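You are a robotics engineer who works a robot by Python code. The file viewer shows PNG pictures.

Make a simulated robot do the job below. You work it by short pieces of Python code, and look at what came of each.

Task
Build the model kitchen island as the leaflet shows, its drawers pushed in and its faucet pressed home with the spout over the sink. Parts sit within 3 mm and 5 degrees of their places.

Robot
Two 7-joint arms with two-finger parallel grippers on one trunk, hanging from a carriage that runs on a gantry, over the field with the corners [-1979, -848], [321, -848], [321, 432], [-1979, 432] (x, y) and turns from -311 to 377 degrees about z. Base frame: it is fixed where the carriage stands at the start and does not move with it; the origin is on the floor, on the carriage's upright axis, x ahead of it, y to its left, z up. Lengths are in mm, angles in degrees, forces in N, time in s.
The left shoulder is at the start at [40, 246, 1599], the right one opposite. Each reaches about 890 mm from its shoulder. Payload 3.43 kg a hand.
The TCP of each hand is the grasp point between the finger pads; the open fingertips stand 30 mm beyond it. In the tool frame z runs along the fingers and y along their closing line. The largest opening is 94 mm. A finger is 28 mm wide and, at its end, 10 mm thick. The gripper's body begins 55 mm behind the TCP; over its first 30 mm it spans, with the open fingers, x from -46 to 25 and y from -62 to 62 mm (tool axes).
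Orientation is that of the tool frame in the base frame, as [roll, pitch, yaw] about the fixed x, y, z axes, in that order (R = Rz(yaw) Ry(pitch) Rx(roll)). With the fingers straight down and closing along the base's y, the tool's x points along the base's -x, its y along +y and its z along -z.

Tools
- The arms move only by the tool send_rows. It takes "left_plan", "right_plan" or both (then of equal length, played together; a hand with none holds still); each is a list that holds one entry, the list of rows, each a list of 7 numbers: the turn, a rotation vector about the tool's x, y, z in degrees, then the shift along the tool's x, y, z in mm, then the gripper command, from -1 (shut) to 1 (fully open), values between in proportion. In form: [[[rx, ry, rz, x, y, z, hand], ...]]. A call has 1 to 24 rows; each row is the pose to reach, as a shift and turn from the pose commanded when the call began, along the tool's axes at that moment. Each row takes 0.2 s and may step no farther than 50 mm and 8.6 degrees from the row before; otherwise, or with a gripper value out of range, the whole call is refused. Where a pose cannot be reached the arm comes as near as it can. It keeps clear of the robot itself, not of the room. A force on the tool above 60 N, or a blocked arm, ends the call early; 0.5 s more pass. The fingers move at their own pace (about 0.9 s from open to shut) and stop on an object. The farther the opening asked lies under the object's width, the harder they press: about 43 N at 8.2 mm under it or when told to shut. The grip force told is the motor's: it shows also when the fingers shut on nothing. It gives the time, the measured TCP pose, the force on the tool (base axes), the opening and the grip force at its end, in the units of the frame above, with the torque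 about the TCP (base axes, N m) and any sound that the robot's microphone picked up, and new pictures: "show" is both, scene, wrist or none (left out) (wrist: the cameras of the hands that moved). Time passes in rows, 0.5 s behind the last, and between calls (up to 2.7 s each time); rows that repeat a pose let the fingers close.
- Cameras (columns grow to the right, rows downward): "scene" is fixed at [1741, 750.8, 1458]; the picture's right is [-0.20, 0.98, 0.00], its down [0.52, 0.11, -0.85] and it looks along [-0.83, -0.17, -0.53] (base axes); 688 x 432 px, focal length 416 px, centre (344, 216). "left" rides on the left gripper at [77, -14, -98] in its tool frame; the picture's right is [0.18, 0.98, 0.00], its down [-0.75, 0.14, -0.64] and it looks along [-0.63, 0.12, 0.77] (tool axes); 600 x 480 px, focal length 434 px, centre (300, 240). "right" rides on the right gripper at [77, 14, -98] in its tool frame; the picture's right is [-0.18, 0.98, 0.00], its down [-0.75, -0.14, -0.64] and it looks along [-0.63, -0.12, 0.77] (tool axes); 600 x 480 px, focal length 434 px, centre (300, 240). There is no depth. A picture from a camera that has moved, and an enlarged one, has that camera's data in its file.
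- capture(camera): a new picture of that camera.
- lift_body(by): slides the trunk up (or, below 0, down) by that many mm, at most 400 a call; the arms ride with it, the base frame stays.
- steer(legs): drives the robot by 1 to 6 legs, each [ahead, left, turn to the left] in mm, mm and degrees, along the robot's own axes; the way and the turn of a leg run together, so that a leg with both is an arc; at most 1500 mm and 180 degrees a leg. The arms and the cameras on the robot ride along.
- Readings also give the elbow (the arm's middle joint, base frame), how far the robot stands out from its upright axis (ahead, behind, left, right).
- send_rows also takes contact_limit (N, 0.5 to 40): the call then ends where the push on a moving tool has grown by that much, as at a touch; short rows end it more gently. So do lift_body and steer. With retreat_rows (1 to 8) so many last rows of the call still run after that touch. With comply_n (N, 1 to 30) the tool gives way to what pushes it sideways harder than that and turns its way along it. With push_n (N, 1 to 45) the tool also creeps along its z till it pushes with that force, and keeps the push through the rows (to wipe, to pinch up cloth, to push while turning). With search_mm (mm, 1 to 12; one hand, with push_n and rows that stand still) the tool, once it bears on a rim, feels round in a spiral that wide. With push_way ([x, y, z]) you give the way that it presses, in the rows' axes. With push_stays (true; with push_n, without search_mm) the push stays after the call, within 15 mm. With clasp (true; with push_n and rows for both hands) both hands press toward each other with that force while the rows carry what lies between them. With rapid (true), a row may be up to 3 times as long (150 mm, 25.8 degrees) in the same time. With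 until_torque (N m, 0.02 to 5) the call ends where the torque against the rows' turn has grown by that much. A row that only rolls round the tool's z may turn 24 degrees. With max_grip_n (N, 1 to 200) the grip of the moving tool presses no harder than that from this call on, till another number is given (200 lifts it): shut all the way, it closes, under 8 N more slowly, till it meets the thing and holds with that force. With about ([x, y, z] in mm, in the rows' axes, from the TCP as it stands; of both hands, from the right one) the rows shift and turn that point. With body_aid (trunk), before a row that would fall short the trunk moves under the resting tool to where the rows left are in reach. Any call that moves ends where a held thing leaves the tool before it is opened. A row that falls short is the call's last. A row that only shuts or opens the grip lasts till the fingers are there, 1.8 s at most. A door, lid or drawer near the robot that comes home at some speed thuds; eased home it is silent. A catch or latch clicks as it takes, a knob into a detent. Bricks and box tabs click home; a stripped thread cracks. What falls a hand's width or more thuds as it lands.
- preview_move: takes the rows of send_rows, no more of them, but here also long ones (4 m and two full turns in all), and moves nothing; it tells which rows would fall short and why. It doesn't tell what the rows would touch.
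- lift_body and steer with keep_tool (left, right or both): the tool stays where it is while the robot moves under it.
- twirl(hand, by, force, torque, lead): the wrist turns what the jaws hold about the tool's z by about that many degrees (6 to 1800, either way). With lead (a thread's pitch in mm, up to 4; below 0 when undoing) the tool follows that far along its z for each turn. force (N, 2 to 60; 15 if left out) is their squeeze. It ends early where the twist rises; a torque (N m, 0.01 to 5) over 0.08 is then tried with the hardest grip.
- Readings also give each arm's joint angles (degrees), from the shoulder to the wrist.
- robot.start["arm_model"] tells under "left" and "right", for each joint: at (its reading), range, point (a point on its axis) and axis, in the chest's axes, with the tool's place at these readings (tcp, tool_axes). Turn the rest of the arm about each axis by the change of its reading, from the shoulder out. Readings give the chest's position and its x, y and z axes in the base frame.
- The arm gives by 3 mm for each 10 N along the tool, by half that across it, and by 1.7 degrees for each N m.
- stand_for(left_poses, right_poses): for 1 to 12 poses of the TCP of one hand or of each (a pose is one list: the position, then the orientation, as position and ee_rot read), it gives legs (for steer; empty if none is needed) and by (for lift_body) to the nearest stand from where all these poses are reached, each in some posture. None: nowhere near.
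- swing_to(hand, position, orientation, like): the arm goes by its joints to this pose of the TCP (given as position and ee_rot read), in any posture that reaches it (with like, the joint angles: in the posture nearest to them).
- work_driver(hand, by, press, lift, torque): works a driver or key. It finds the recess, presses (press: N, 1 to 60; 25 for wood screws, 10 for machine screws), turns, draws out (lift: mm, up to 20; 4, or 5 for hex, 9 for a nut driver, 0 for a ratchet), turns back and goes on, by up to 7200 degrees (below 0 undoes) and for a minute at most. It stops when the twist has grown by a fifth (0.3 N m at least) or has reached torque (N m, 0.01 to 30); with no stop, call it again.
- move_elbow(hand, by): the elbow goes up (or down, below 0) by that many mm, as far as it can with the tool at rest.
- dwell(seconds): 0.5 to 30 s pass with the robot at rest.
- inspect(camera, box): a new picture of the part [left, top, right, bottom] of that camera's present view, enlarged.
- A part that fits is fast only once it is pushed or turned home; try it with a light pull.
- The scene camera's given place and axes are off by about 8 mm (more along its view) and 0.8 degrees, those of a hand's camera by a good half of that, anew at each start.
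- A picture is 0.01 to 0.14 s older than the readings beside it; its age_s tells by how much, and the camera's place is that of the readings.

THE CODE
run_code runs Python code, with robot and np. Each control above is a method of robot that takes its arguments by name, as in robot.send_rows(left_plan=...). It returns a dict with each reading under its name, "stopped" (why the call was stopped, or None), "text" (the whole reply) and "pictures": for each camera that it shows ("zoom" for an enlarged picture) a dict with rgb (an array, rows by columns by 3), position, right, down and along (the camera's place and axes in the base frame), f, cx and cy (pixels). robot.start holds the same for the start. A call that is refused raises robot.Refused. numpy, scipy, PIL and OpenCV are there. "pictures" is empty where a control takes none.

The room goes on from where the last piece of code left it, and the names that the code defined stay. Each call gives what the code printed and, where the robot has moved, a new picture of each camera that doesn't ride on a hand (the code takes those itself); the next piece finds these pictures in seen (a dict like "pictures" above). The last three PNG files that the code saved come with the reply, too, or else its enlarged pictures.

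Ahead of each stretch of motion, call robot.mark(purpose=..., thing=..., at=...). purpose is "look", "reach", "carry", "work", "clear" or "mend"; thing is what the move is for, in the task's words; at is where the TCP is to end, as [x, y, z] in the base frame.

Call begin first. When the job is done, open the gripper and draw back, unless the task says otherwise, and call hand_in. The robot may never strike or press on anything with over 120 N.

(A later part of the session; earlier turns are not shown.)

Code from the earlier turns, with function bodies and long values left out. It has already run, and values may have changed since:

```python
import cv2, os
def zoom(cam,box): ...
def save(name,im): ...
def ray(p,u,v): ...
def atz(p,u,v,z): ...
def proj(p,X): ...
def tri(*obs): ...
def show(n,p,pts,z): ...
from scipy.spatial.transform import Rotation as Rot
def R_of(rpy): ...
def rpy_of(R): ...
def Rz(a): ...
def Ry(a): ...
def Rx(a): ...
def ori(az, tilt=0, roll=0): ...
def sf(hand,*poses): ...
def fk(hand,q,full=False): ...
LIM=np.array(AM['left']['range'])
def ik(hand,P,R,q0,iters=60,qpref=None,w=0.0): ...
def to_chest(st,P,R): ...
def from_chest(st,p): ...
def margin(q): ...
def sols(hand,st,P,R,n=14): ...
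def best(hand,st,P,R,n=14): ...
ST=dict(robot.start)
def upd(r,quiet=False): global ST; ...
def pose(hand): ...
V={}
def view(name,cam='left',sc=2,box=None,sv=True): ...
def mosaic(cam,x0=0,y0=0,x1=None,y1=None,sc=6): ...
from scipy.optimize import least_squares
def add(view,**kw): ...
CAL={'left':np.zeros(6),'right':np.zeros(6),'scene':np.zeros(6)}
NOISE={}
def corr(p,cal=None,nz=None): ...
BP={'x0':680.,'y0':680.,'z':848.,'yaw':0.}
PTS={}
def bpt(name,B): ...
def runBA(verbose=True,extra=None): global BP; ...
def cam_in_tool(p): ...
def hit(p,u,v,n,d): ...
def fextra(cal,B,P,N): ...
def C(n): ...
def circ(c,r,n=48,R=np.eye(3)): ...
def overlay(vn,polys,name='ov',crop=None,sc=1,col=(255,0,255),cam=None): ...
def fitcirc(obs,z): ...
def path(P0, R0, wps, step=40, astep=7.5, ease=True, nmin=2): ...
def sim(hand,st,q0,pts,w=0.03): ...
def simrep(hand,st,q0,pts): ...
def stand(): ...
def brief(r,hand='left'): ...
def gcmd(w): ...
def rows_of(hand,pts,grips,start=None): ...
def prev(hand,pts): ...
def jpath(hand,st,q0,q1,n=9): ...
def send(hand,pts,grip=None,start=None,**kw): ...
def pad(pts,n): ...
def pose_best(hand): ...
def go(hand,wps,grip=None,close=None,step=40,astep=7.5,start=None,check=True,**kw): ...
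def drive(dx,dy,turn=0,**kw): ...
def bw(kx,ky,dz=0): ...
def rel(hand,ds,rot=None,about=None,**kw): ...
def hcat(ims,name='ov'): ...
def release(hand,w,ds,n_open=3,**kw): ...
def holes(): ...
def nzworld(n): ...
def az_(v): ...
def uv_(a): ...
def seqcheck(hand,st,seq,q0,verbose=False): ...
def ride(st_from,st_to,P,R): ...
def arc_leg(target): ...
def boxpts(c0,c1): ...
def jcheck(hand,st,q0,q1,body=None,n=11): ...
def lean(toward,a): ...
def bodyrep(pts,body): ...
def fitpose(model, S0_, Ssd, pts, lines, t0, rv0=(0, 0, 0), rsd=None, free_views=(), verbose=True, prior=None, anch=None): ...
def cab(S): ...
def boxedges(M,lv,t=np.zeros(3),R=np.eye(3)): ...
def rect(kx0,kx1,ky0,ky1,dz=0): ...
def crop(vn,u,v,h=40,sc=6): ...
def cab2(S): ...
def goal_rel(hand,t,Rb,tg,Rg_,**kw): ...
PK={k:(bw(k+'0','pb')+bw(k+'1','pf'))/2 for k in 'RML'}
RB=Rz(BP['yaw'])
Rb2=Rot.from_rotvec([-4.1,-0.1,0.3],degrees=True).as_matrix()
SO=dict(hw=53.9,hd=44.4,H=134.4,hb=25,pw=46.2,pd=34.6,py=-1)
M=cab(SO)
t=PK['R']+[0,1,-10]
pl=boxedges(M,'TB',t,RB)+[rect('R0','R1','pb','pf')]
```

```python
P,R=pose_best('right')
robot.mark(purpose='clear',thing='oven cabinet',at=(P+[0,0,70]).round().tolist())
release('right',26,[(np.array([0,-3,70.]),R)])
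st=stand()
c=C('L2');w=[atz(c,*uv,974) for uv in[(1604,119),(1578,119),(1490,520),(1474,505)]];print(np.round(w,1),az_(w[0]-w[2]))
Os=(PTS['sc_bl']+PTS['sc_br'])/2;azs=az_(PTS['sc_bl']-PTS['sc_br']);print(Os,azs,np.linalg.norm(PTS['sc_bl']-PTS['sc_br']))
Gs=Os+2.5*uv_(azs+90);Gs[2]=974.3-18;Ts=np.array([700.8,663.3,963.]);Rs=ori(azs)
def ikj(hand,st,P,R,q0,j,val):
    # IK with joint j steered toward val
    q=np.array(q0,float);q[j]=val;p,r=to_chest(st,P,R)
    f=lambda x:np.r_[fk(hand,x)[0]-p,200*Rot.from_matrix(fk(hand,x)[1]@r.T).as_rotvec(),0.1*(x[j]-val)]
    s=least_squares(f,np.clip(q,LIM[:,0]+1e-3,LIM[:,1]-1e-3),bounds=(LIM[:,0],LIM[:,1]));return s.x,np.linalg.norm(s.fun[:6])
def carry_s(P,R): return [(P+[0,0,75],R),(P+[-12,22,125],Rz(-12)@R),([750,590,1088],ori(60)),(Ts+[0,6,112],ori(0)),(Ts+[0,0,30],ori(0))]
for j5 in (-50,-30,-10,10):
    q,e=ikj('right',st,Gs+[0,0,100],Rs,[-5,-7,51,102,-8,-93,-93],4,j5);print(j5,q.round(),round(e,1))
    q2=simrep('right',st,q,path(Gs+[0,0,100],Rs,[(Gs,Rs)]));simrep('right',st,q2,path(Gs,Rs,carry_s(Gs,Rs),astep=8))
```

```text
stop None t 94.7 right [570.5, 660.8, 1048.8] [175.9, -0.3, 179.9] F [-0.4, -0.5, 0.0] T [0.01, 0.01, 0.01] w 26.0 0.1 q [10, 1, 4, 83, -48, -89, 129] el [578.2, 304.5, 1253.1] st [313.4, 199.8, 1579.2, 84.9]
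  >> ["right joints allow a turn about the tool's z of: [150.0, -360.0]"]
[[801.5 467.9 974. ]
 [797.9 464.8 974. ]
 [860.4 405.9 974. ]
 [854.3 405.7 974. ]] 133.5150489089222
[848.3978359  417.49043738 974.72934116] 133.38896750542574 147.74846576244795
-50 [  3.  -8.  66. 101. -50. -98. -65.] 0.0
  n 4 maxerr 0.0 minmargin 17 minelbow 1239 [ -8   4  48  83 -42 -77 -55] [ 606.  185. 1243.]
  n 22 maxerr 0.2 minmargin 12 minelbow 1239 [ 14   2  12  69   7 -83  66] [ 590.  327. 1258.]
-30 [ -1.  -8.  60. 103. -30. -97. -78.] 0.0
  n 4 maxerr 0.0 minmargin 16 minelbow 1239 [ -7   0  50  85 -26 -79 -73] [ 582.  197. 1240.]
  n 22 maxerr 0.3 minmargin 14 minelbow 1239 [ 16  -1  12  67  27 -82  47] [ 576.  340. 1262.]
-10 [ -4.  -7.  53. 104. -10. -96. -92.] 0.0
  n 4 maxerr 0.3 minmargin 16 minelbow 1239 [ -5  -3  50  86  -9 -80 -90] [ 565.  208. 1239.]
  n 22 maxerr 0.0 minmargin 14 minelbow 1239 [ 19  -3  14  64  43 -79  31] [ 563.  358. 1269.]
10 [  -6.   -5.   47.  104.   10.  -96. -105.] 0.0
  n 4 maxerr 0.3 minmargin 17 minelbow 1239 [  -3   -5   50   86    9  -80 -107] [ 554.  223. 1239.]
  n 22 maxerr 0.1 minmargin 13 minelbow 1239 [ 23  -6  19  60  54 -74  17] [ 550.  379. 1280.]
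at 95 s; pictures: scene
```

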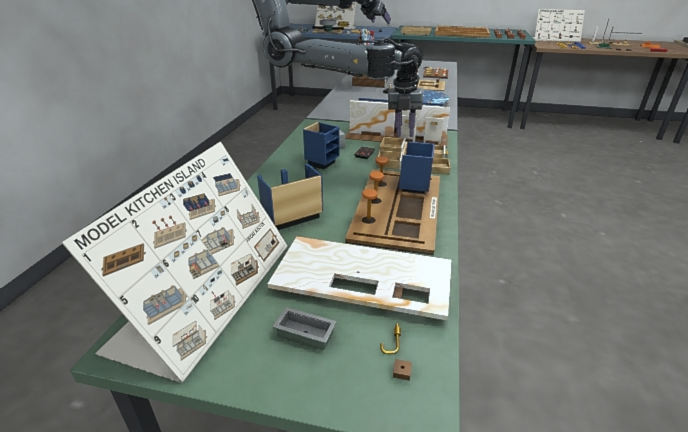

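```python
def swing(hand,P,R,q):
    return brief(robot.swing_to(hand=hand,position=[float(v) for v in P],orientation=[float(v) for v in rpy_of(R)],like=[float(v) for v in q]),hand)
q,e=ikj('right',st,Gs+[0,0,100],Rs,[-5,-7,51,102,-8,-93,-93],4,-30)
jcheck('right',st,ST['right_joint angles'],q,boxpts([-14,-25,0],[14,25,30]),7)
robot.mark(purpose='reach',thing='sink cabinet',at=Gs.round().tolist())
swing('right',Gs+[0,0,100],Rs,q)
view('R7','right',3);
```

```text
tcp [ 571.  661. 1048.] tilt 4 az -0 el [ 577.  306. 1251.] body [ 557.  636. 1016.]..[ 585.  688. 1050.]
   tcp [ 621.  652. 1055.] tilt 5 az 22 el [ 572.  295. 1248.] body [ 598.  623. 1022.]..[ 643.  682. 1057.]
   tcp [ 673.  629. 1058.] tilt 5 az 45 el [ 568.  284. 1246.] body [ 645.  602. 1025.]..[ 701.  659. 1060.]
   tcp [ 725.  594. 1058.] tilt 5 az 67 el [ 563.  272. 1243.] body [ 696.  571. 1026.]..[ 753.  619. 1060.]
   tcp [ 773.  546. 1057.] tilt 4 az 89 el [ 557.  259. 1241.] body [ 747.  531. 1025.]..[ 798.  562. 1058.]
   tcp [ 814.  486. 1055.] tilt 2 az 111 el [ 551.  245. 1240.] body [ 786.  464. 1025.]..[ 842.  509. 1056.]
   tcp [ 847.  416. 1056.] tilt 0 az 133 el [ 544.  231. 1240.] body [ 819.  388. 1026.]..[ 874.  443. 1056.]
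stop None t 99.4 right [846.1, 416.6, 1056.3] [-180.0, 0.1, -46.6] F [0.2, 0.2, 0.1] T [0.02, 0.01, -0.01] w 26.0 0.1 q [0, -8, 60, 103, -31, -96, -78] el [544.8, 232.0, 1242.5] st [313.4, 199.8, 1579.4, 84.9]
at 99 s; pictures: scene, R7.png
```

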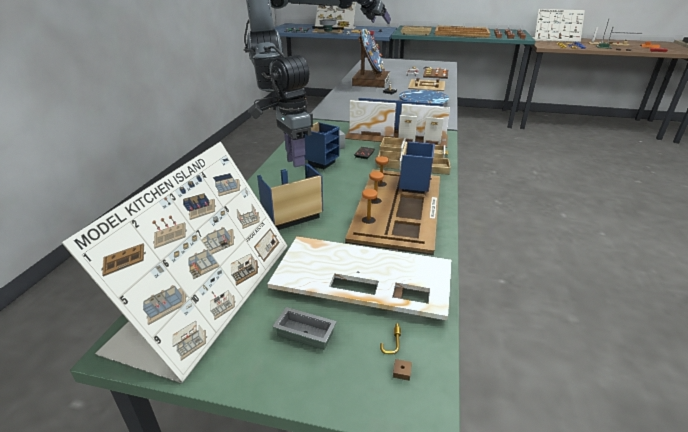

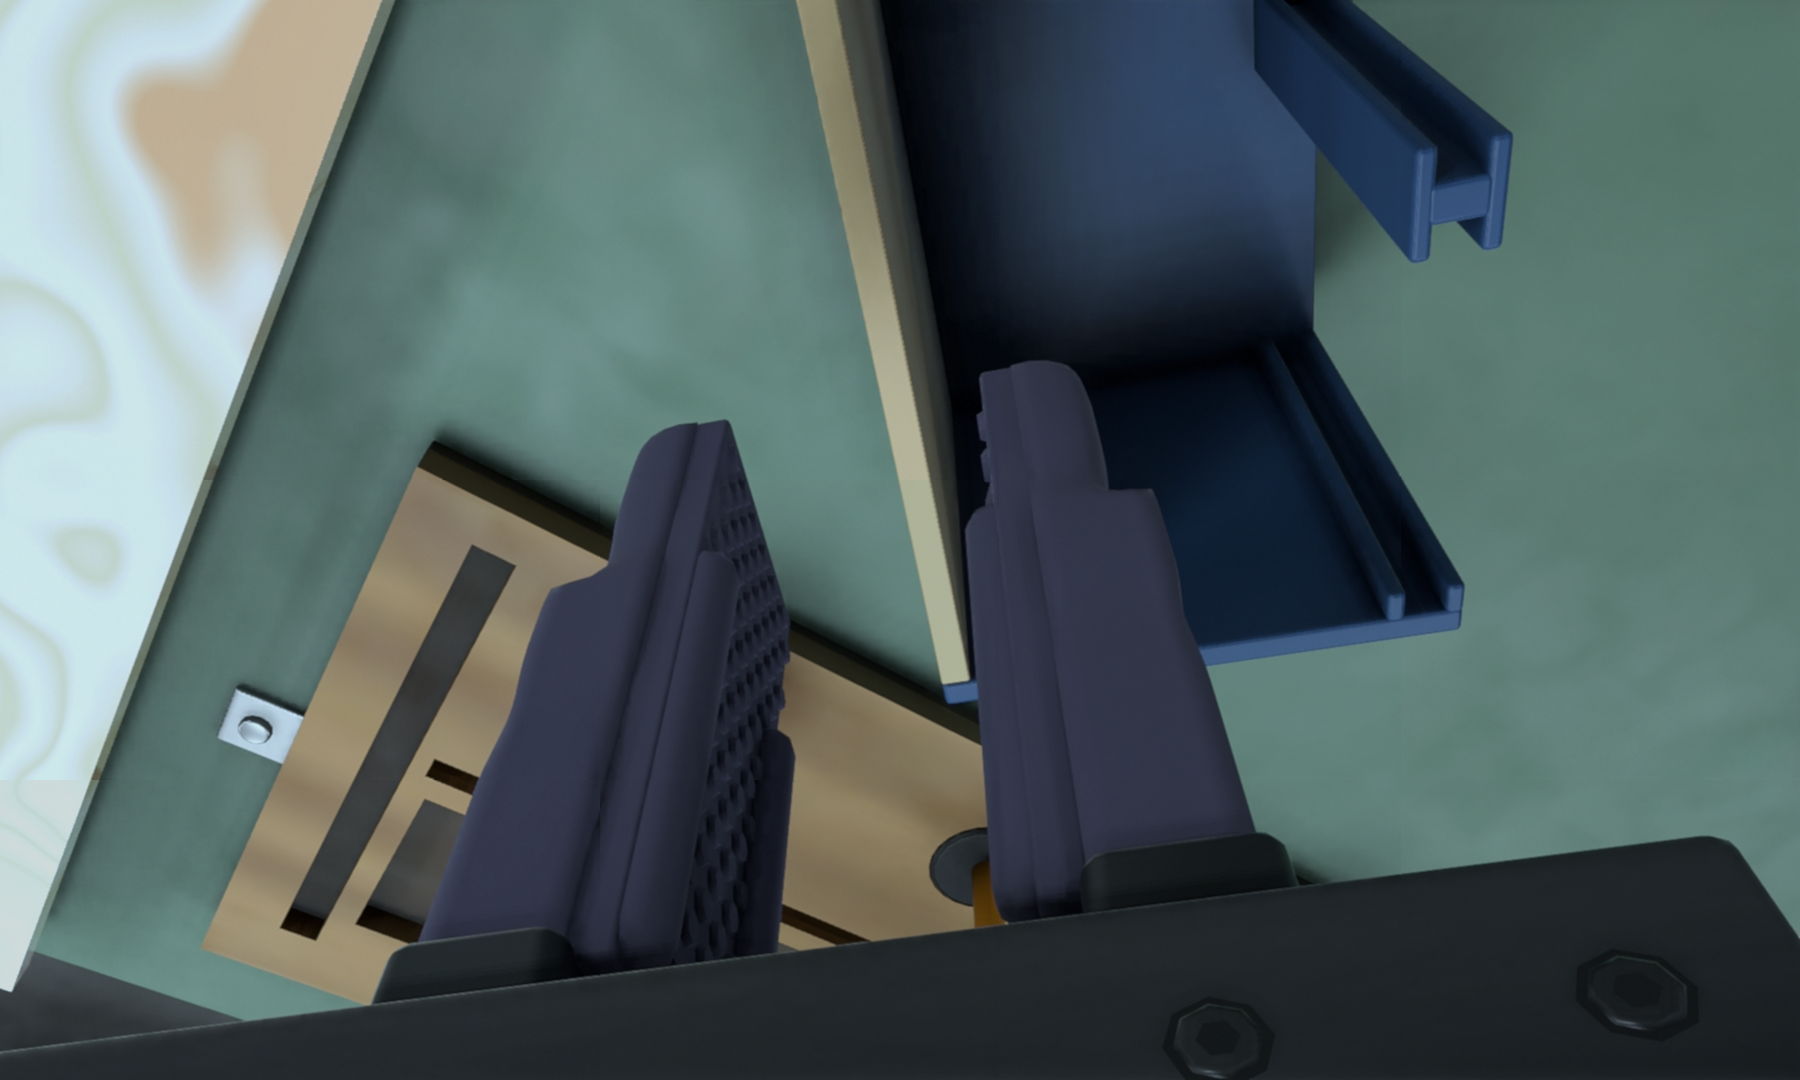

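```python
add('R7',b_B1_bb=(417,466),b_EL1_eb=(472,545),b_EL0_eb=(516,566),b_EL1_ef=(280,928),b_EL0_ef=(316,940),b_B1_bf=(202,946),b_S1_sb=(434,759),b_S1_sf=(426,776),b_L1_pb=(426,799),b_L1_pf=(356,923),sc_bl=(947,703),sc_fl=(1461,628),top_b=(11,992))
add('PN',top_b=(1207,210))
runBA(extra=fextra,verbose=False);print(CAL,NOISE['R7'].round(2),{k:PTS[k].round(1) for k in PTS if k[:2] in('sc','to')})
c=C('R7');zt=974.3
w=[atz(c,*uv,zt) for uv in[(797,0),(834,0),(969,681),(943,684)]]
azs=(az_(w[3]-w[0])+az_(w[2]-w[1]))/2;print(np.round(w,1),azs)
Os=(PTS['sc_bl']+PTS['sc_br'])/2;ex=uv_(azs);ey=uv_(azs+90)
loc=lambda X:(round(float((X-Os)@ex),1),round(float((X-Os)@ey),1))
print('wall',[loc(x) for x in w])
print('post',[loc(atz(c,*uv,zt)) for uv in[(1419,150),(1437,147),(1497,134),(1513,132),(1502,247),(1485,249),(1429,260),(1412,262),(1436,193),(1488,184),(1486,213),(1433,224)]])
print('side',[loc(atz(c,*uv,zt)) for uv in[(1389,594),(1405,592),(1403,618),(1449,584),(1464,582),(1447,611),(1461,628),(947,703)]])
print('floor',hit(c,1313,330,ey,ey@Os+88.8).round(1))
c=C('L2');print('L2 side',[loc(atz(c,*uv,zt)) for uv in[(1117,162),(1129,161),(1169,160),(1181,159),(1181,133),(1080,701),(1089,701),(1118,700),(1128,699),(1128,714),(1078,729),(1097,439),(1107,439),(1143,437),(1153,437),(1149,500),(1094,500)]])
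```

```text
{'left': array([-1.57979187,  2.54225708,  3.35378743,  0.13216032, -0.32857505,
       -0.44206151]), 'right': array([ 3.31402611,  1.9145733 ,  0.02160406,  0.06987154, -0.15517643,
        0.14479153]), 'scene': array([-5.35149070e+00, -3.98753324e-01, -1.41976152e+01,  2.64352600e-04,
       -9.27615833e-01, -8.14600556e-01])} [0.09 0.19 0.6  0.01 0.03 0.01] {'sc_fl': array([733.2, 409.8, 972.9]), 'sc_bl': array([798.4, 471. , 973.3]), 'sc_br': array([899.6, 363.5, 974.1]), 'top_a': array([941.1, 440.9, 870.1]), 'sc_fr': array([835.2, 300.9, 973.7]), 'top_c': array([1133.2,  816.3,  869.5]), 'top_b': array([949.4, 820.4, 870.2])}
[[877.2 387.3 974.3]
 [873.4 384.8 974.3]
 [798.5 464.  974.3]
 [801.9 467.1 974.3]] 133.35305023759946
wall [(-41.1, 0.0), (-40.3, 4.5), (68.7, 4.6), (68.5, -0.0)]
post [(-8.7, 76.7), (-8.6, 79.0), (-8.8, 86.6), (-8.7, 88.6), (6.7, 88.8), (6.6, 86.5), (6.7, 79.0), (6.5, 76.7), (-2.5, 79.3), (-2.4, 86.1), (1.5, 86.2), (1.7, 79.2)]
side [(63.5, 76.4), (63.5, 79.0), (68.9, 79.0), (63.2, 86.1), (63.3, 88.5), (68.8, 86.2), (72.9, 88.9), (73.0, -0.0)]
floor [740.  403.3 870. ]
L2 side [(65.1, 89.2), (65.2, 87.0), (65.1, 79.5), (65.2, 77.3), (69.9, 77.7), (-65.5, 89.9), (-65.6, 87.7), (-65.5, 80.4), (-65.3, 77.9), (-70.2, 77.5), (-74.8, 90.0), (7.5, 89.8), (7.4, 87.6), (7.6, 79.8), (7.5, 77.7), (-8.0, 77.3), (-7.6, 89.6)]
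at 99 s; pictures: none, as the robot has not moved
```

```python
Gs=Os+2.3*ey-0.6*ex;Gs[2]=974-18;Rs=ori(azs)
robot.mark(purpose='reach',thing='sink cabinet',at=Gs.round().tolist())
go('right',[(Gs,Rs)],close=-1,step=30)
view('R8','right',3)
P,R=pose_best('right');st=stand()
Ts=np.array([PK['M'][0],663.6,963.])
pts=path(P,R,carry_s(P,R),astep=8);simrep('right',st,ST['right_joint angles'],pts);prev('right',pts)
bodyrep(pts,boxpts([-74,-3,-18],[74,87,117]))
```

```text
stop None t 101.9 right [848.5, 415.2, 956.4] [-180.0, 0.1, -46.7] F [-0.2, -0.4, 0.4] T [-0.02, 0.01, 0.01] w 9.3 42.9 q [-6, 0, 50, 84, -27, -79, -72] el [583.7, 196.6, 1241.5] st [313.4, 199.8, 1579.4, 84.9]
  >> ["right joints allow a turn about the tool's z of: [360.0, -200.0]"]
  n 22 maxerr 0.3 minmargin 14 minelbow 1239 [ 16  -1  12  67  26 -82  48] [ 576.  339. 1262.]
  preview: right hand would fall short: row 19 (row 19: joint 5, 7 at its end (1 is at the shoulder); short by 5.0 mm and 10.0 degrees; another posture of the arm reaches the last pose; with body_aid the robot looks for a place from which the rows are in reach)
    [848. 415. 977.] [734. 302. 860.] [901. 471. 995.]
    [ 845.  421. 1056.] [731. 309. 939.] [ 894.  480. 1074.]
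    [ 826.  457. 1083.] [717. 355. 966.] [ 857.  526. 1101.]
    [ 802.  499. 1086.] [707. 416. 969.] [ 814.  573. 1104.]
    [ 777.  544. 1087.] [679. 470. 970.] [ 792.  631. 1106.]
    [ 755.  582. 1088.] [645. 513. 971.] [ 790.  686. 1106.]
    [ 737.  611. 1088.] [623. 553. 971.] [ 789.  724. 1106.]
    [ 720.  639. 1086.] [611. 597. 969.] [ 784.  752. 1104.]
    [ 706.  661. 1082.] [611. 637. 965.] [ 778.  765. 1100.]
    [ 701.  670. 1075.] [627. 666. 958.] [ 775.  757. 1093.]
    [ 701.  665. 1005.] [627. 662. 888.] [ 775.  752. 1023.]
at 102 s; pictures: scene, R8.png
```

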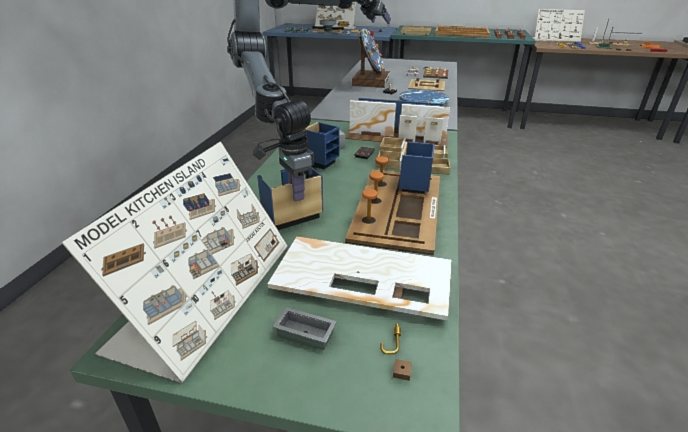

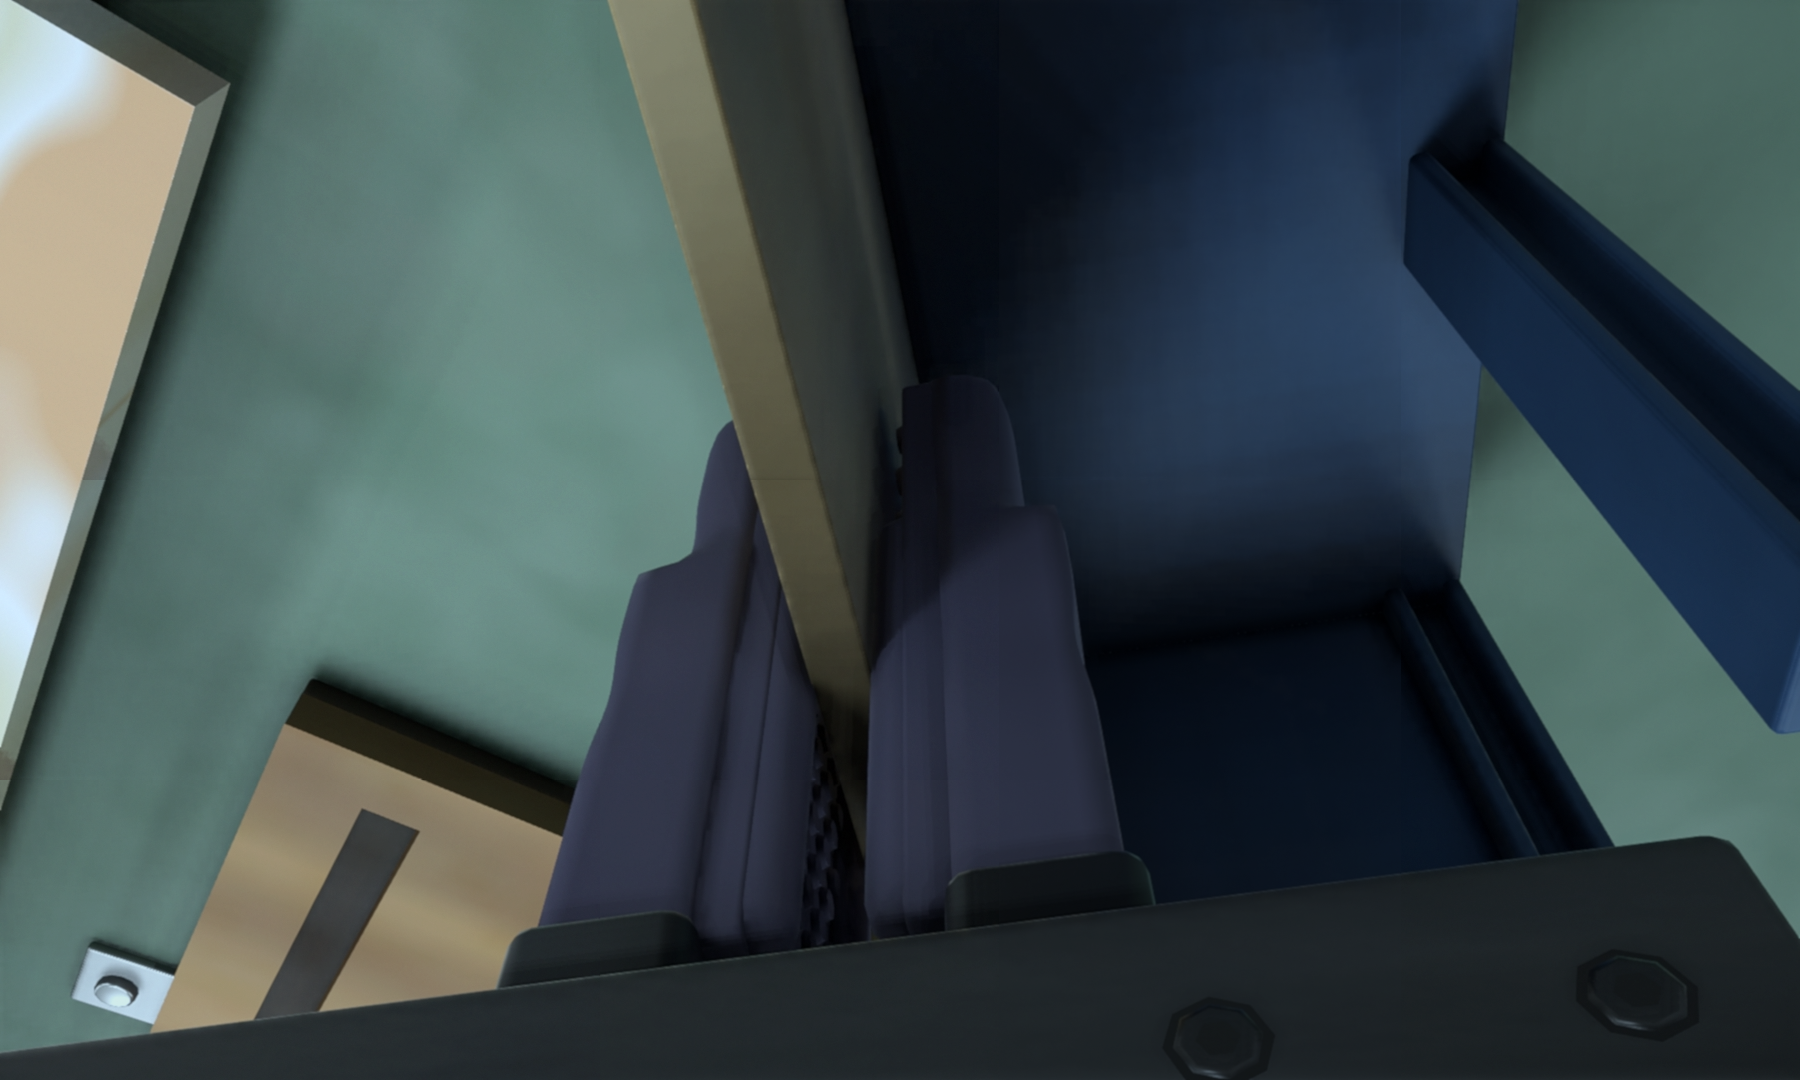

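```python
bodyS=boxpts([-74,-3,-18],[74,87,117])
def carry_s2(tw,a):
    return [(P+[0,0,70],R),(P+[-8,25,132],lean(tw,a*.8)@Rz(-14)@R),([780,585,1095],lean(tw,a)@ori(58)),(Ts+[25,10,112],lean(tw,a*.6)@ori(0)),(Ts+[9,0,28],ori(0))]
for tw,a in ((60,0),(60,8),(60,14),(75,14),(45,14)):
    pts=path(P,R,carry_s2(tw,a),astep=8);print(tw,a,end='');simrep('right',st,ST['right_joint angles'],pts);prev('right',pts)
bodyrep(path(P,R,carry_s2(60,14),astep=8),bodyS)
```

```text
60 0  n 22 maxerr 0.0 minmargin 13 minelbow 1239 [ 17   0  13  66  27 -81  46] [ 579.  343. 1264.]
  preview: right hand would fall short: row 19 (row 19: joint 5, 7 at its end (1 is at the shoulder); short by 5.0 mm and 3.0 degrees; another posture of the arm reaches the last pose; with body_aid the robot looks for a place from which the rows are in reach)
60 8  n 23 maxerr 0.0 minmargin 12 minelbow 1239 [ 17  -1  13  65  29 -81  44] [ 576.  346. 1264.]
  preview: every row is in reach
60 14  n 23 maxerr 0.0 minmargin 9 minelbow 1239 [ 18  -1  14  64  34 -80  39] [ 573.  351. 1266.]
  preview: every row is in reach
75 14  n 23 maxerr 0.0 minmargin 8 minelbow 1239 [ 18  -1  14  65  34 -80  39] [ 573.  350. 1266.]
  preview: every row is in reach
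45 14  n 23 maxerr 0.1 minmargin 12 minelbow 1239 [ 18  -1  14  65  33 -80  40] [ 574.  349. 1266.]
  preview: every row is in reach
    [848. 415. 976.] [734. 302. 859.] [901. 471. 994.]
    [ 847.  419. 1052.] [732. 306. 928.] [ 899.  485. 1072.]
    [ 838.  447. 1089.] [726. 341. 952.] [ 885.  534. 1116.]
    [ 825.  481. 1092.] [724. 392. 954.] [ 853.  575. 1122.]
    [ 809.  522. 1094.] [714. 446. 957.] [ 830.  626. 1127.]
    [ 791.  562. 1095.] [683. 490. 961.] [ 833.  685. 1130.]
    [ 775.  594. 1095.] [660. 531. 964.] [ 835.  727. 1132.]
    [ 761.  626. 1093.] [648. 577. 964.] [ 834.  759. 1131.]
    [ 746.  655. 1088.] [643. 622. 961.] [ 827.  779. 1126.]
    [ 732.  672. 1080.] [647. 659. 956.] [ 815.  781. 1115.]
    [ 716.  669. 1031.] [641. 666. 912.] [ 793.  762. 1055.]
    [710. 664. 991.] [636. 661. 874.] [ 784.  751. 1009.]
at 102 s; pictures: scene
```

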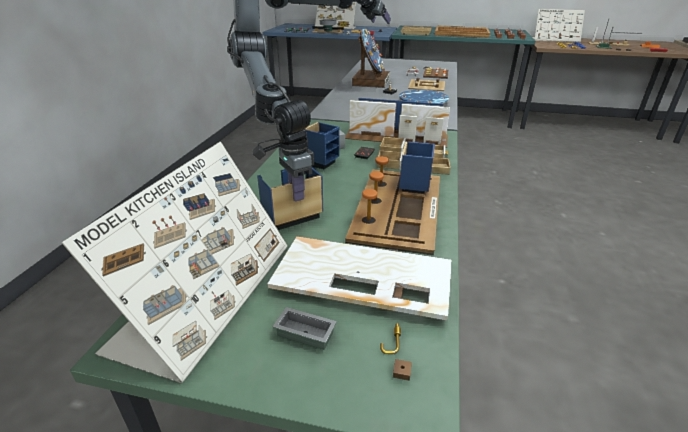

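```python
robot.mark(purpose='carry',thing='sink cabinet',at=Ts.round().tolist())
go('right',carry_s2(50,11),astep=8,start=(P,R))
view('R9','right',3);view('S7','scene',6,[365,120,455,230]);
```

```text
stop None t 107.7 right [710.3, 662.5, 990.7] [-179.9, 0.2, -180.0] F [-0.1, 0.8, -2.6] T [-0.12, 0.02, 0.02] w 9.3 43.1 q [17, -1, 13, 65, 31, -80, 42] el [574.7, 348.2, 1267.6] st [313.4, 199.7, 1579.4, 84.9]
  >> ["right joints allow a turn about the tool's z of: [250.0, -360.0]"]
at 108 s; pictures: scene, R9.png, S7.png
```

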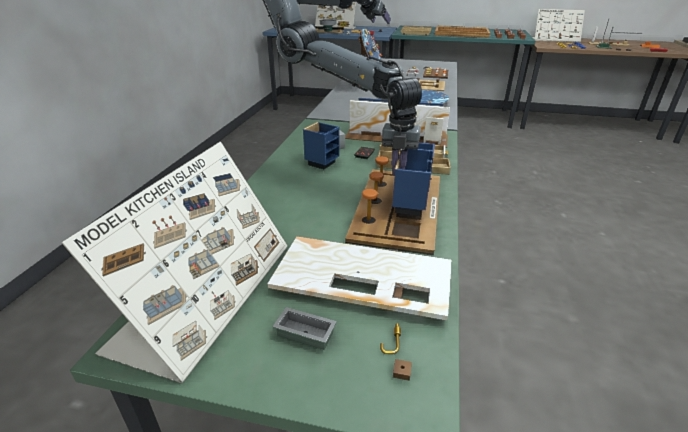

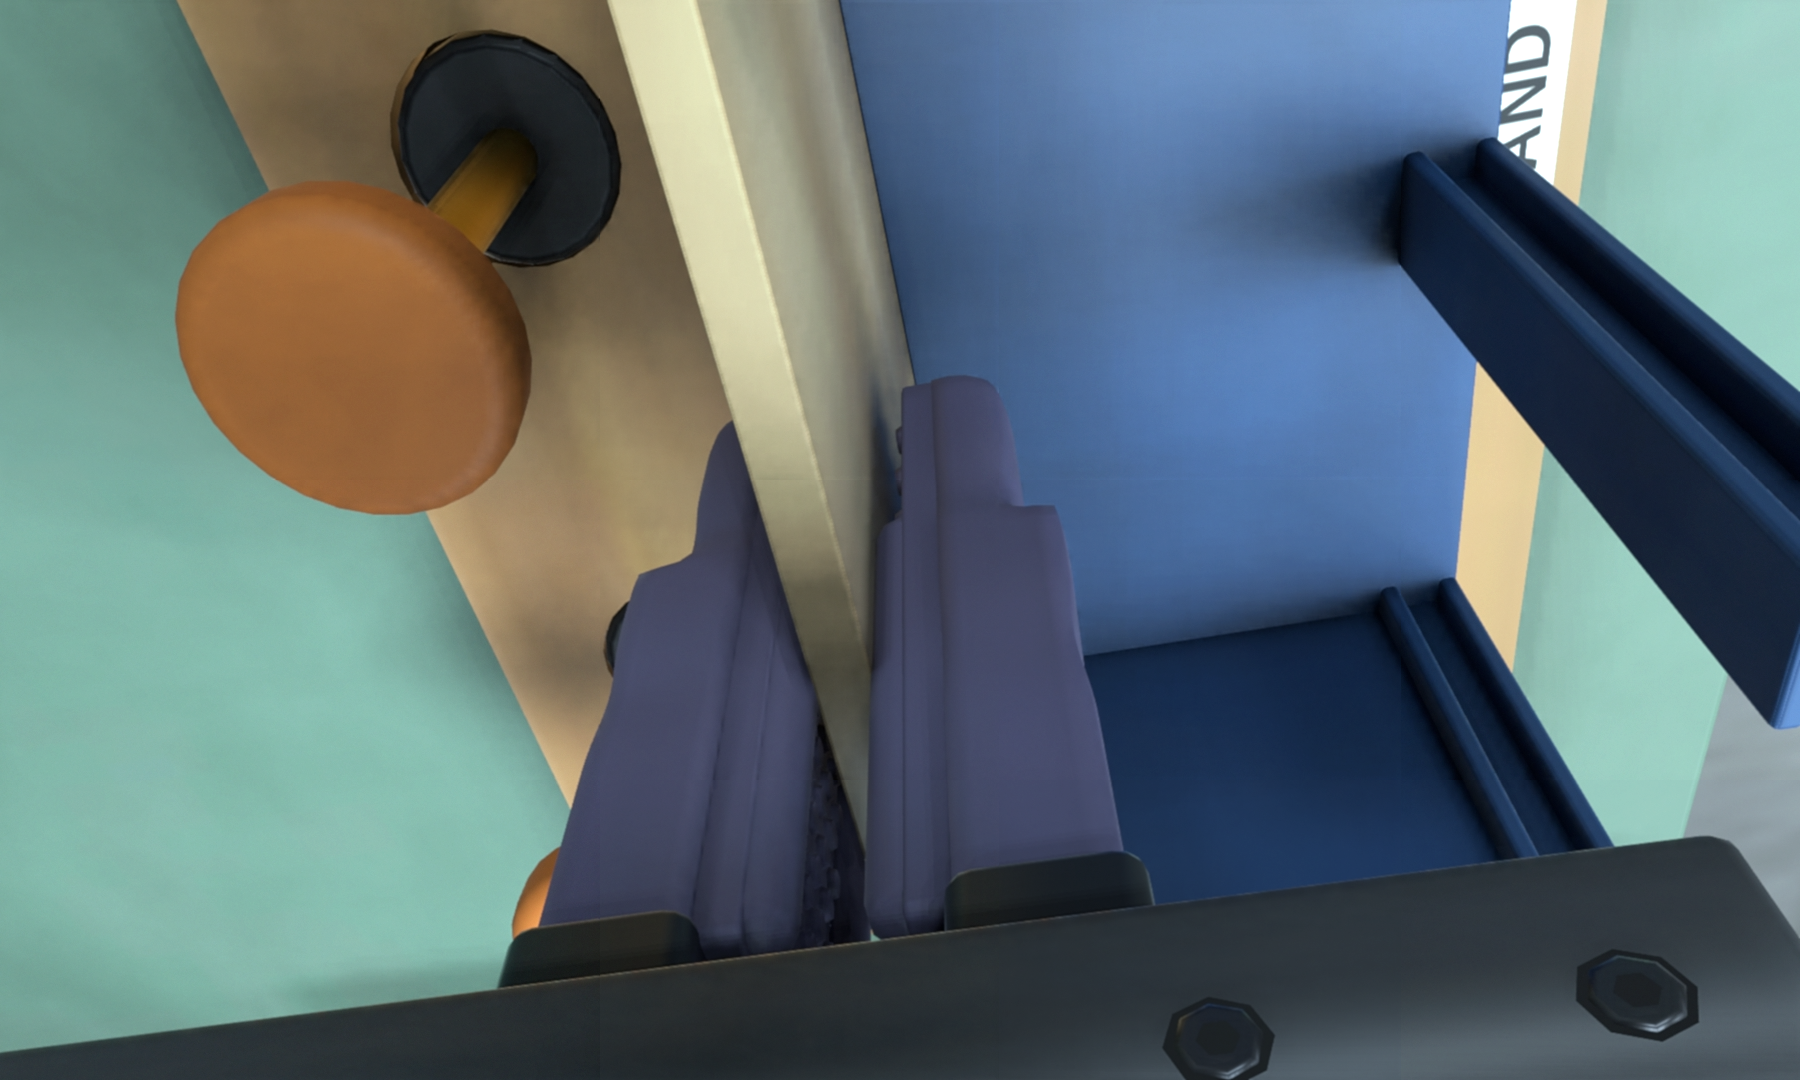

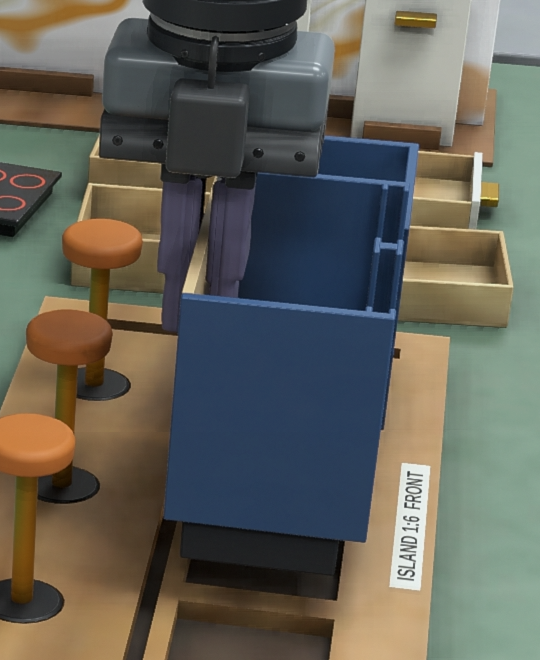

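```python
def fitview(vn,pts=(),lines=(),circs=(),verbose=True):
    # refine the pose noise of a hand view from known world points, lines and circles
    def res(x):
        c=corr(V[vn],nz=x);o=[]
        for X,u,w in pts:o+=list(proj(c,X)[0]-[u,w])
        for A,B,u,w in lines:
            nn=np.cross(A-c['position'],B-c['position']);o.append(nn@ray(c,u,w)*c['f']/np.linalg.norm(nn))
        for X,r,u,w in circs:
            p=atz(c,u,w,X[2]);o.append((np.linalg.norm(p[:2]-X[:2])-r)*c['f']/np.linalg.norm(p-c['position'])*.5)
        return np.r_[np.array(o)/1.5,x/np.r_[[.7]*3,[.07]*3]]
    s=least_squares(res,np.zeros(6),loss='soft_l1',f_scale=2.);NOISE[vn]=s.x
    if verbose: print(vn,'noise',s.x.round(2),'res',(s.fun[:-6]*1.5).round(1))
HOLE=holes();PK={k:(bw(k+'0','pb')+bw(k+'1','pf'))/2 for k in 'RML'};RB=Rz(BP['yaw'])
BB=(bw('B0','bb'),bw('B1','bb'));BF=(bw('B0','bf'),bw('B1','bf'))
fitview('R9',lines=[BB+(177,0),BB+(570,806),BF+(1607,0),BF+(1514,668)],circs=[(HOLE[1],19.2,u,w) for u,w in[(391,115),(482,30),(620,165),(530,266),(580,75)]])
SS=dict(hw=73.9,hd=44.4,H=134.2,hb=25,pw=66.4,pd=34.6,py=-1.9)
def cabS(S):
    M=cab(S);hd=S['hd'];M['fl']=[S['hw']-4.6,hd,30];M['p1']=[7.7,hd-12.2,30];M['p2']=[-7.7,hd,30];M['p3']=[7.7,hd-12.2,S['H']];return M
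t,Rb,S=fitpose(cabS,SS,dict(hb=1,pd=.4,py=1),
 [('S7','Tpb',183,297),('S7','Tpf',394,317),('S7','Tmf',406,182),('S7','Bpb',165,519),('S7','Bpf',366,541),('S7','Ppb',181,558),('S7','Ppf',336,574),('R9','fl',1456,578),('R9','p1',1398,261),('R9','p2',1497,137),('R9','p3',1775,730)],
 [('R9','Tmb','Tpb',608,0),('R9','Tmb','Tpb',815,695)],[710,705,875])
M=cab(S);pl=boxedges(M,'TB',t,Rb)+boxedges(M,'PQ',t,Rb)[:1]+[rect('M0','M1','pb','pf')]
overlay('S7',pl,'ov',[130,120,460,640],2);print(PK['M'],t+Rb@[0,S['py'],0])
```

```text
R9 noise [-1.1   0.67  0.49 -0.02 -0.03 -0.03] res [-0.4  0.6  0.1 -0.7  0.1  0.7  0.5 -0.1  0.6]
rms 3.9 [('S7Tmf', np.float64(3.1)), ('S7Ppf', np.float64(3.7)), ('R9fl', np.float64(17.7)), ('R9p2', np.float64(-4.1))]
t [710.7  704.04 873.29] +- [0.24 0.15 0.14] rv [-0.33 -0.11  0.35] +- [0.09 0.12 0.11] {'hb': 24.81, 'pd': 34.75, 'py': -1.34} {}
[701.16059102 704.50607408 856.13389489] [710.71013341 702.6972338  873.29680705]
at 108 s; pictures: ov.png
```

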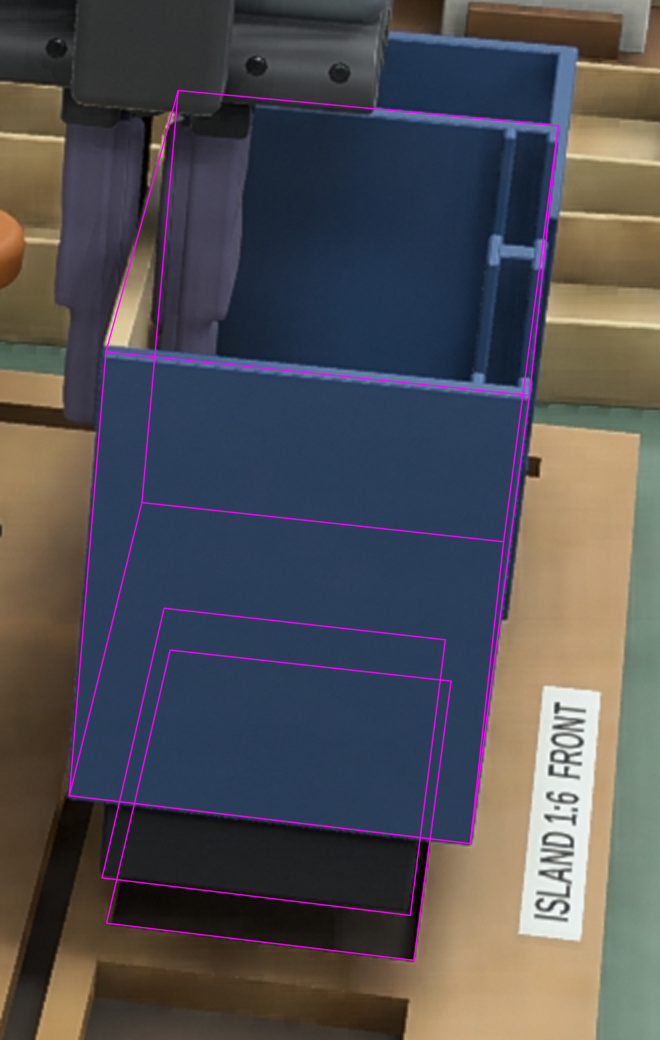

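```python
Rb2=Rot.from_rotvec([-0.35,-0.0,0.2],degrees=True).as_matrix()
goal_rel('right',np.array([710.6,703.0,873.4]),Rb2,PK['M']+[0,0,3],RB,step=8)
view('R10','right',3,sv=False);view('S8','scene',6,[385,190,445,230],sv=False)
M=cab(dict(SS,py=0));pl=boxedges(M,'PQ',PK['M']+[0,0,3],RB)[:1]+[rect('M0','M1','pb','pf')]
def bright(im,g=0.6): return (255*(im/255.)**g).astype(np.uint8)
V['S8']['rgb']=bright(V['S8']['rgb'])
save('ov.png',np.vstack([cv2.resize(V['S8']['rgb'],None,fx=3,fy=3,interpolation=cv2.INTER_CUBIC),overlay('S8',pl,None,sc=3)]))
overlay('R10',[circ(HOLE[1],19.2),BB,BF],'ov2')
```

```text
rot [ 0.35  0.   -0.08] shift [ -9.44   1.51 -14.27]
stop None t 108.9 right [700.3, 661.9, 975.9] [179.8, 0.1, -180.0] F [0.6, -0.6, -3.1] T [-0.1, -0.02, -0.01] w 9.3 43.2 q [18, -2, 14, 63, 30, -77, 42] el [568.5, 350.4, 1267.3] st [313.3, 199.7, 1579.4, 84.9]
  >> ["right joints allow a turn about the tool's z of: [240.0, -360.0]"]
at 109 s; pictures: scene, ov.png, ov2.png
```

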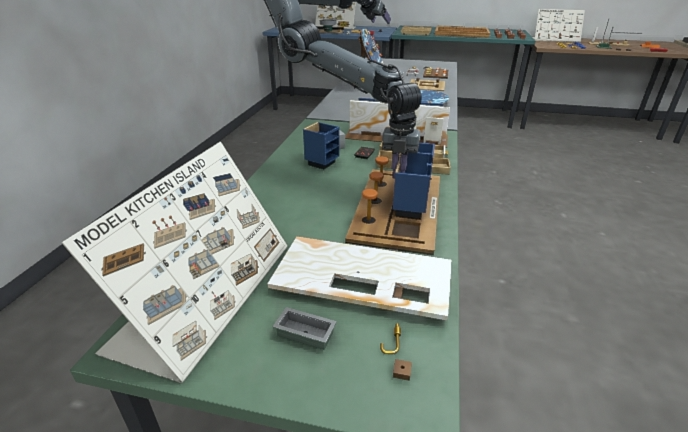

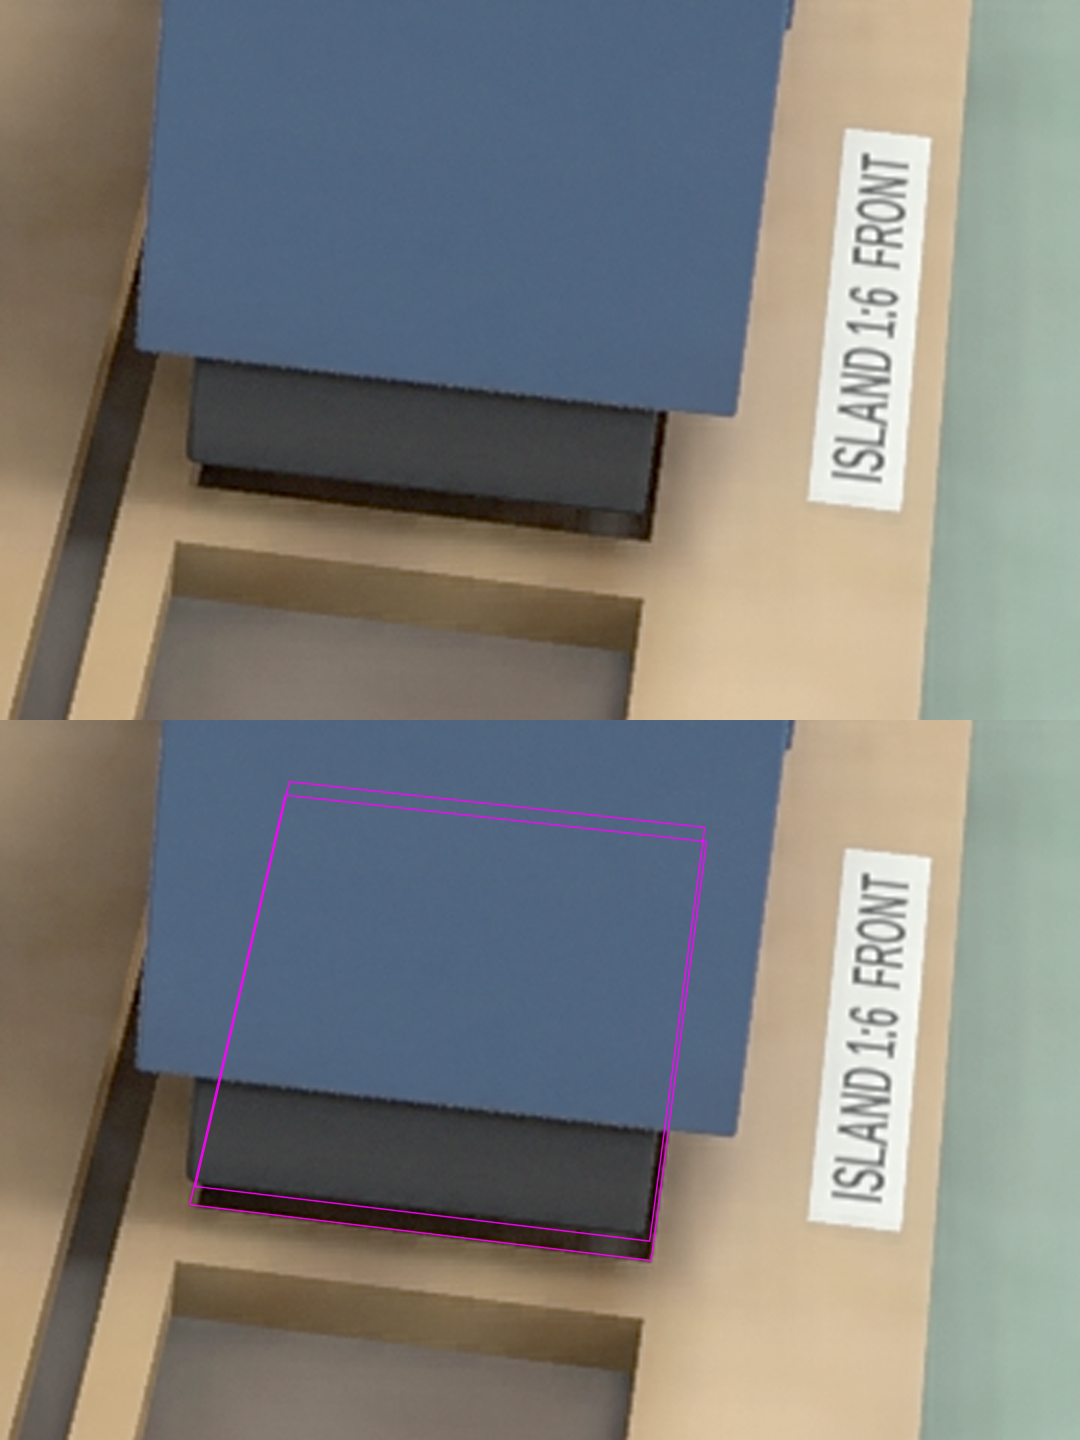

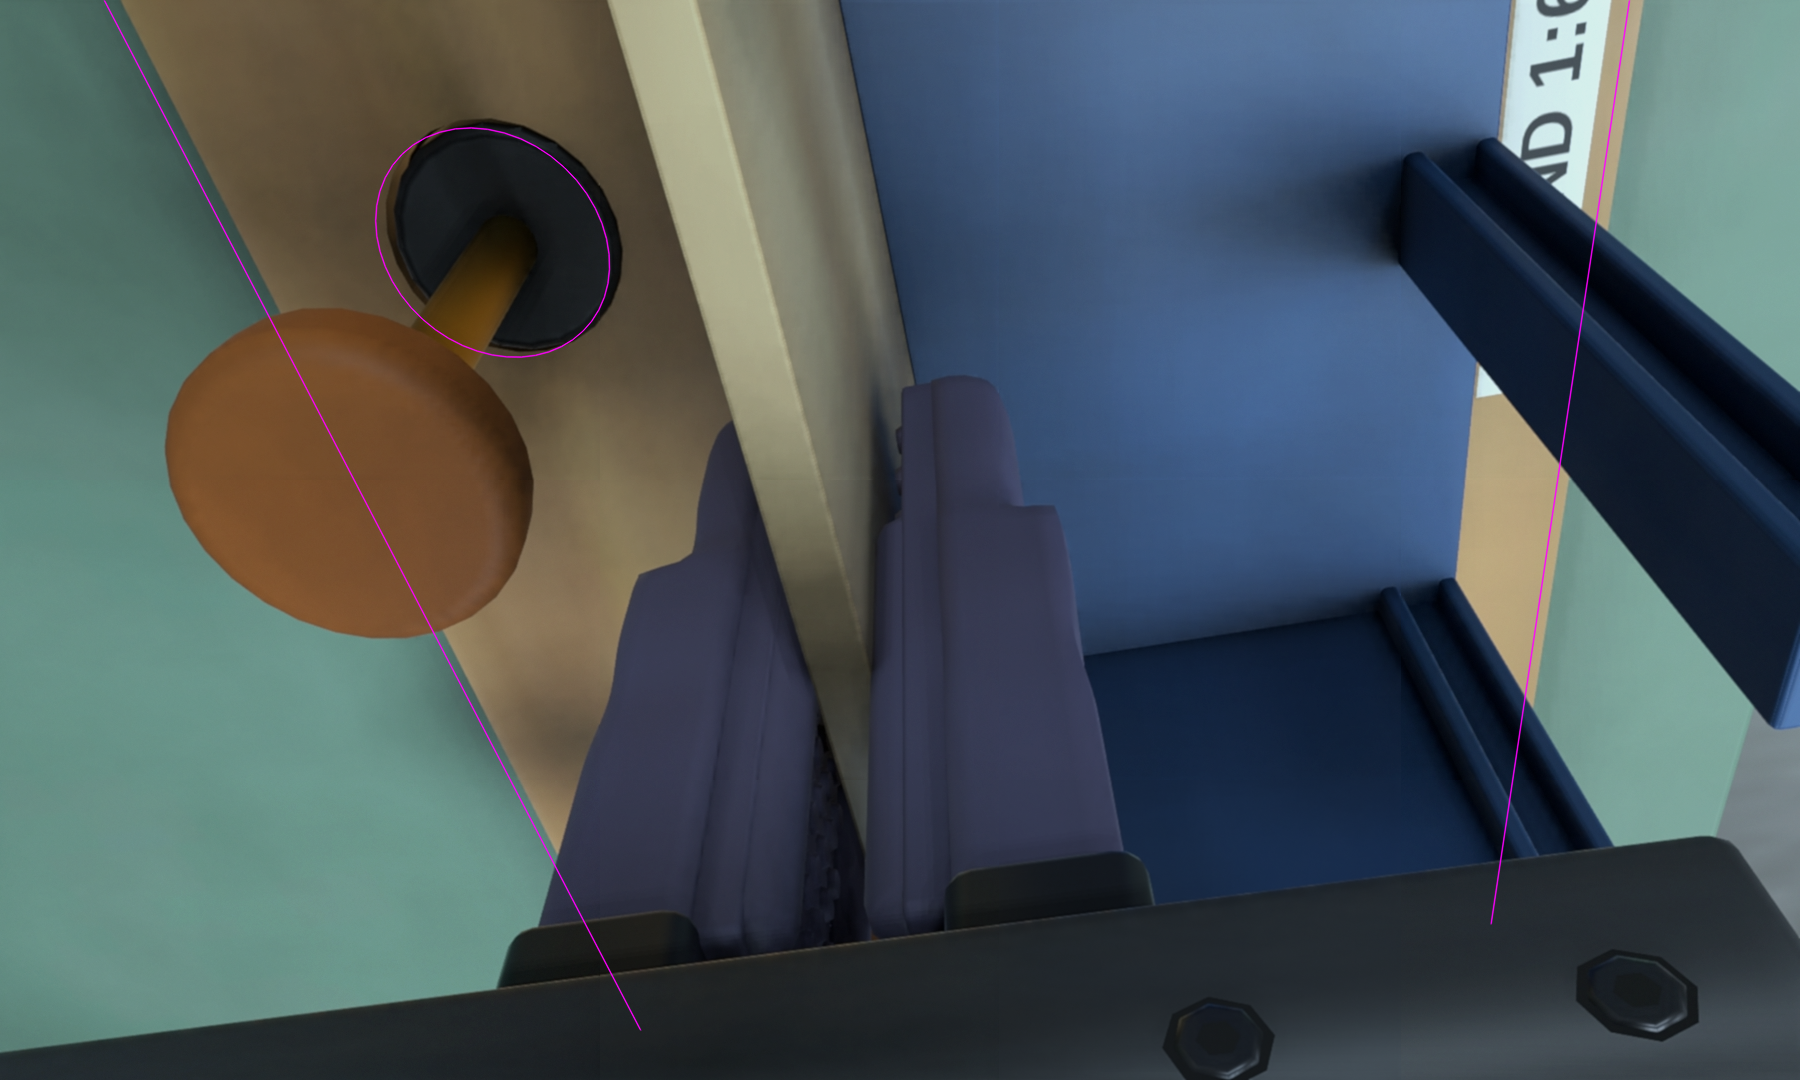

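```python
fitview('R10',lines=[BB+(120,0),BB+(558,852),BF+(1644,0),BF+(1535,705)],circs=[(HOLE[1],19.2,u,w) for u,w in[(386,205),(480,118),(622,255),(533,352),(582,163)]])
SS.update(py=-1.3)
def cabS(S):
    M=cab(S);hd=S['hd'];M['fl']=[S['hw']-10,hd,30];M['p1']=[7.7,hd-12.2,30];M['p2']=[-7.7,hd,30];M['p3']=[7.7,hd-12.2,S['H']];return M
t,Rb,S=fitpose(cabS,SS,dict(hb=1,pd=.4,py=1),
 [('S8','Bpb',135/3,350/3),('S8','Bpf',736/3,416/3),('S8','Ppb',188/3,461/3),('S8','Ppf',645/3,514/3),('R10','fl',1456,578),('R10','p1',1398,261),('R10','p2',1497,137),('R10','p3',1775,730)],
 [('R10','Tmb','Tpb',608,0),('R10','Tmb','Tpb',815,695)],[701,705,860])
print(t+Rb@[0,S['py'],0]-PK['M'])
```

```text
R10 noise [-1.78  0.81  0.51 -0.03 -0.05 -0.02] res [-0.1  0.   0.1 -0.7  0.4  1.1  0.6  0.5  1.1]
rms 1.4 [('S8Bpf', np.float64(-2.8)), ('R10fl', np.float64(-3.3)), ('R10p1', np.float64(3.9))]
t [701.64 704.33 859.51] +- [0.23 0.14 0.15] rv [ 0.09 -0.47  0.11] +- [0.08 0.12 0.11] {'hb': 23.73, 'pd': 34.68, 'py': -0.87} {}
[ 0.47913549 -1.0486671   3.37428551]
at 109 s; pictures: none, as the robot has not moved
```

```python
rel('right',[[0,1.2,-1],[0,1.2,-14.5]],step=4,contact_limit=7)
view('S7','scene',6,[365,120,455,230],sv=False)
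M=cab(SS);pl=boxedges(M,'TB',PK['M']+[0,1.2,-10],RB)+[rect('M0','M1','pb','pf')]
hcat([cv2.resize(V['S7']['rgb'],None,fx=1.5,fy=1.5,interpolation=cv2.INTER_CUBIC),overlay('S7',pl,None,sc=1.5)])
```

```text
stop stopped in row 4 (right hand): the force on the tool changed by as much as was asked; the commanded pose now lies on the row's line, as far along as the tool got t 110.2 right [701.0, 664.5, 971.0] [179.8, 0.1, -180.0] F [0.0, 0.1, -3.0] T [-0.07, -0.02, 0.02] w 9.3 42.7 q [18, -2, 15, 61, 29, -76, 43] el [566.1, 350.8, 1267.4] st [313.4, 199.7, 1579.4, 84.9]
  >> ["right joints allow a turn about the tool's z of: [240.0, -360.0]", "stopped in row 4 (right hand): the force on the tool changed by as much as was asked; the commanded pose now lies on the row's line, as far along as the tool got"]
at 110 s; pictures: scene, ov.png
```

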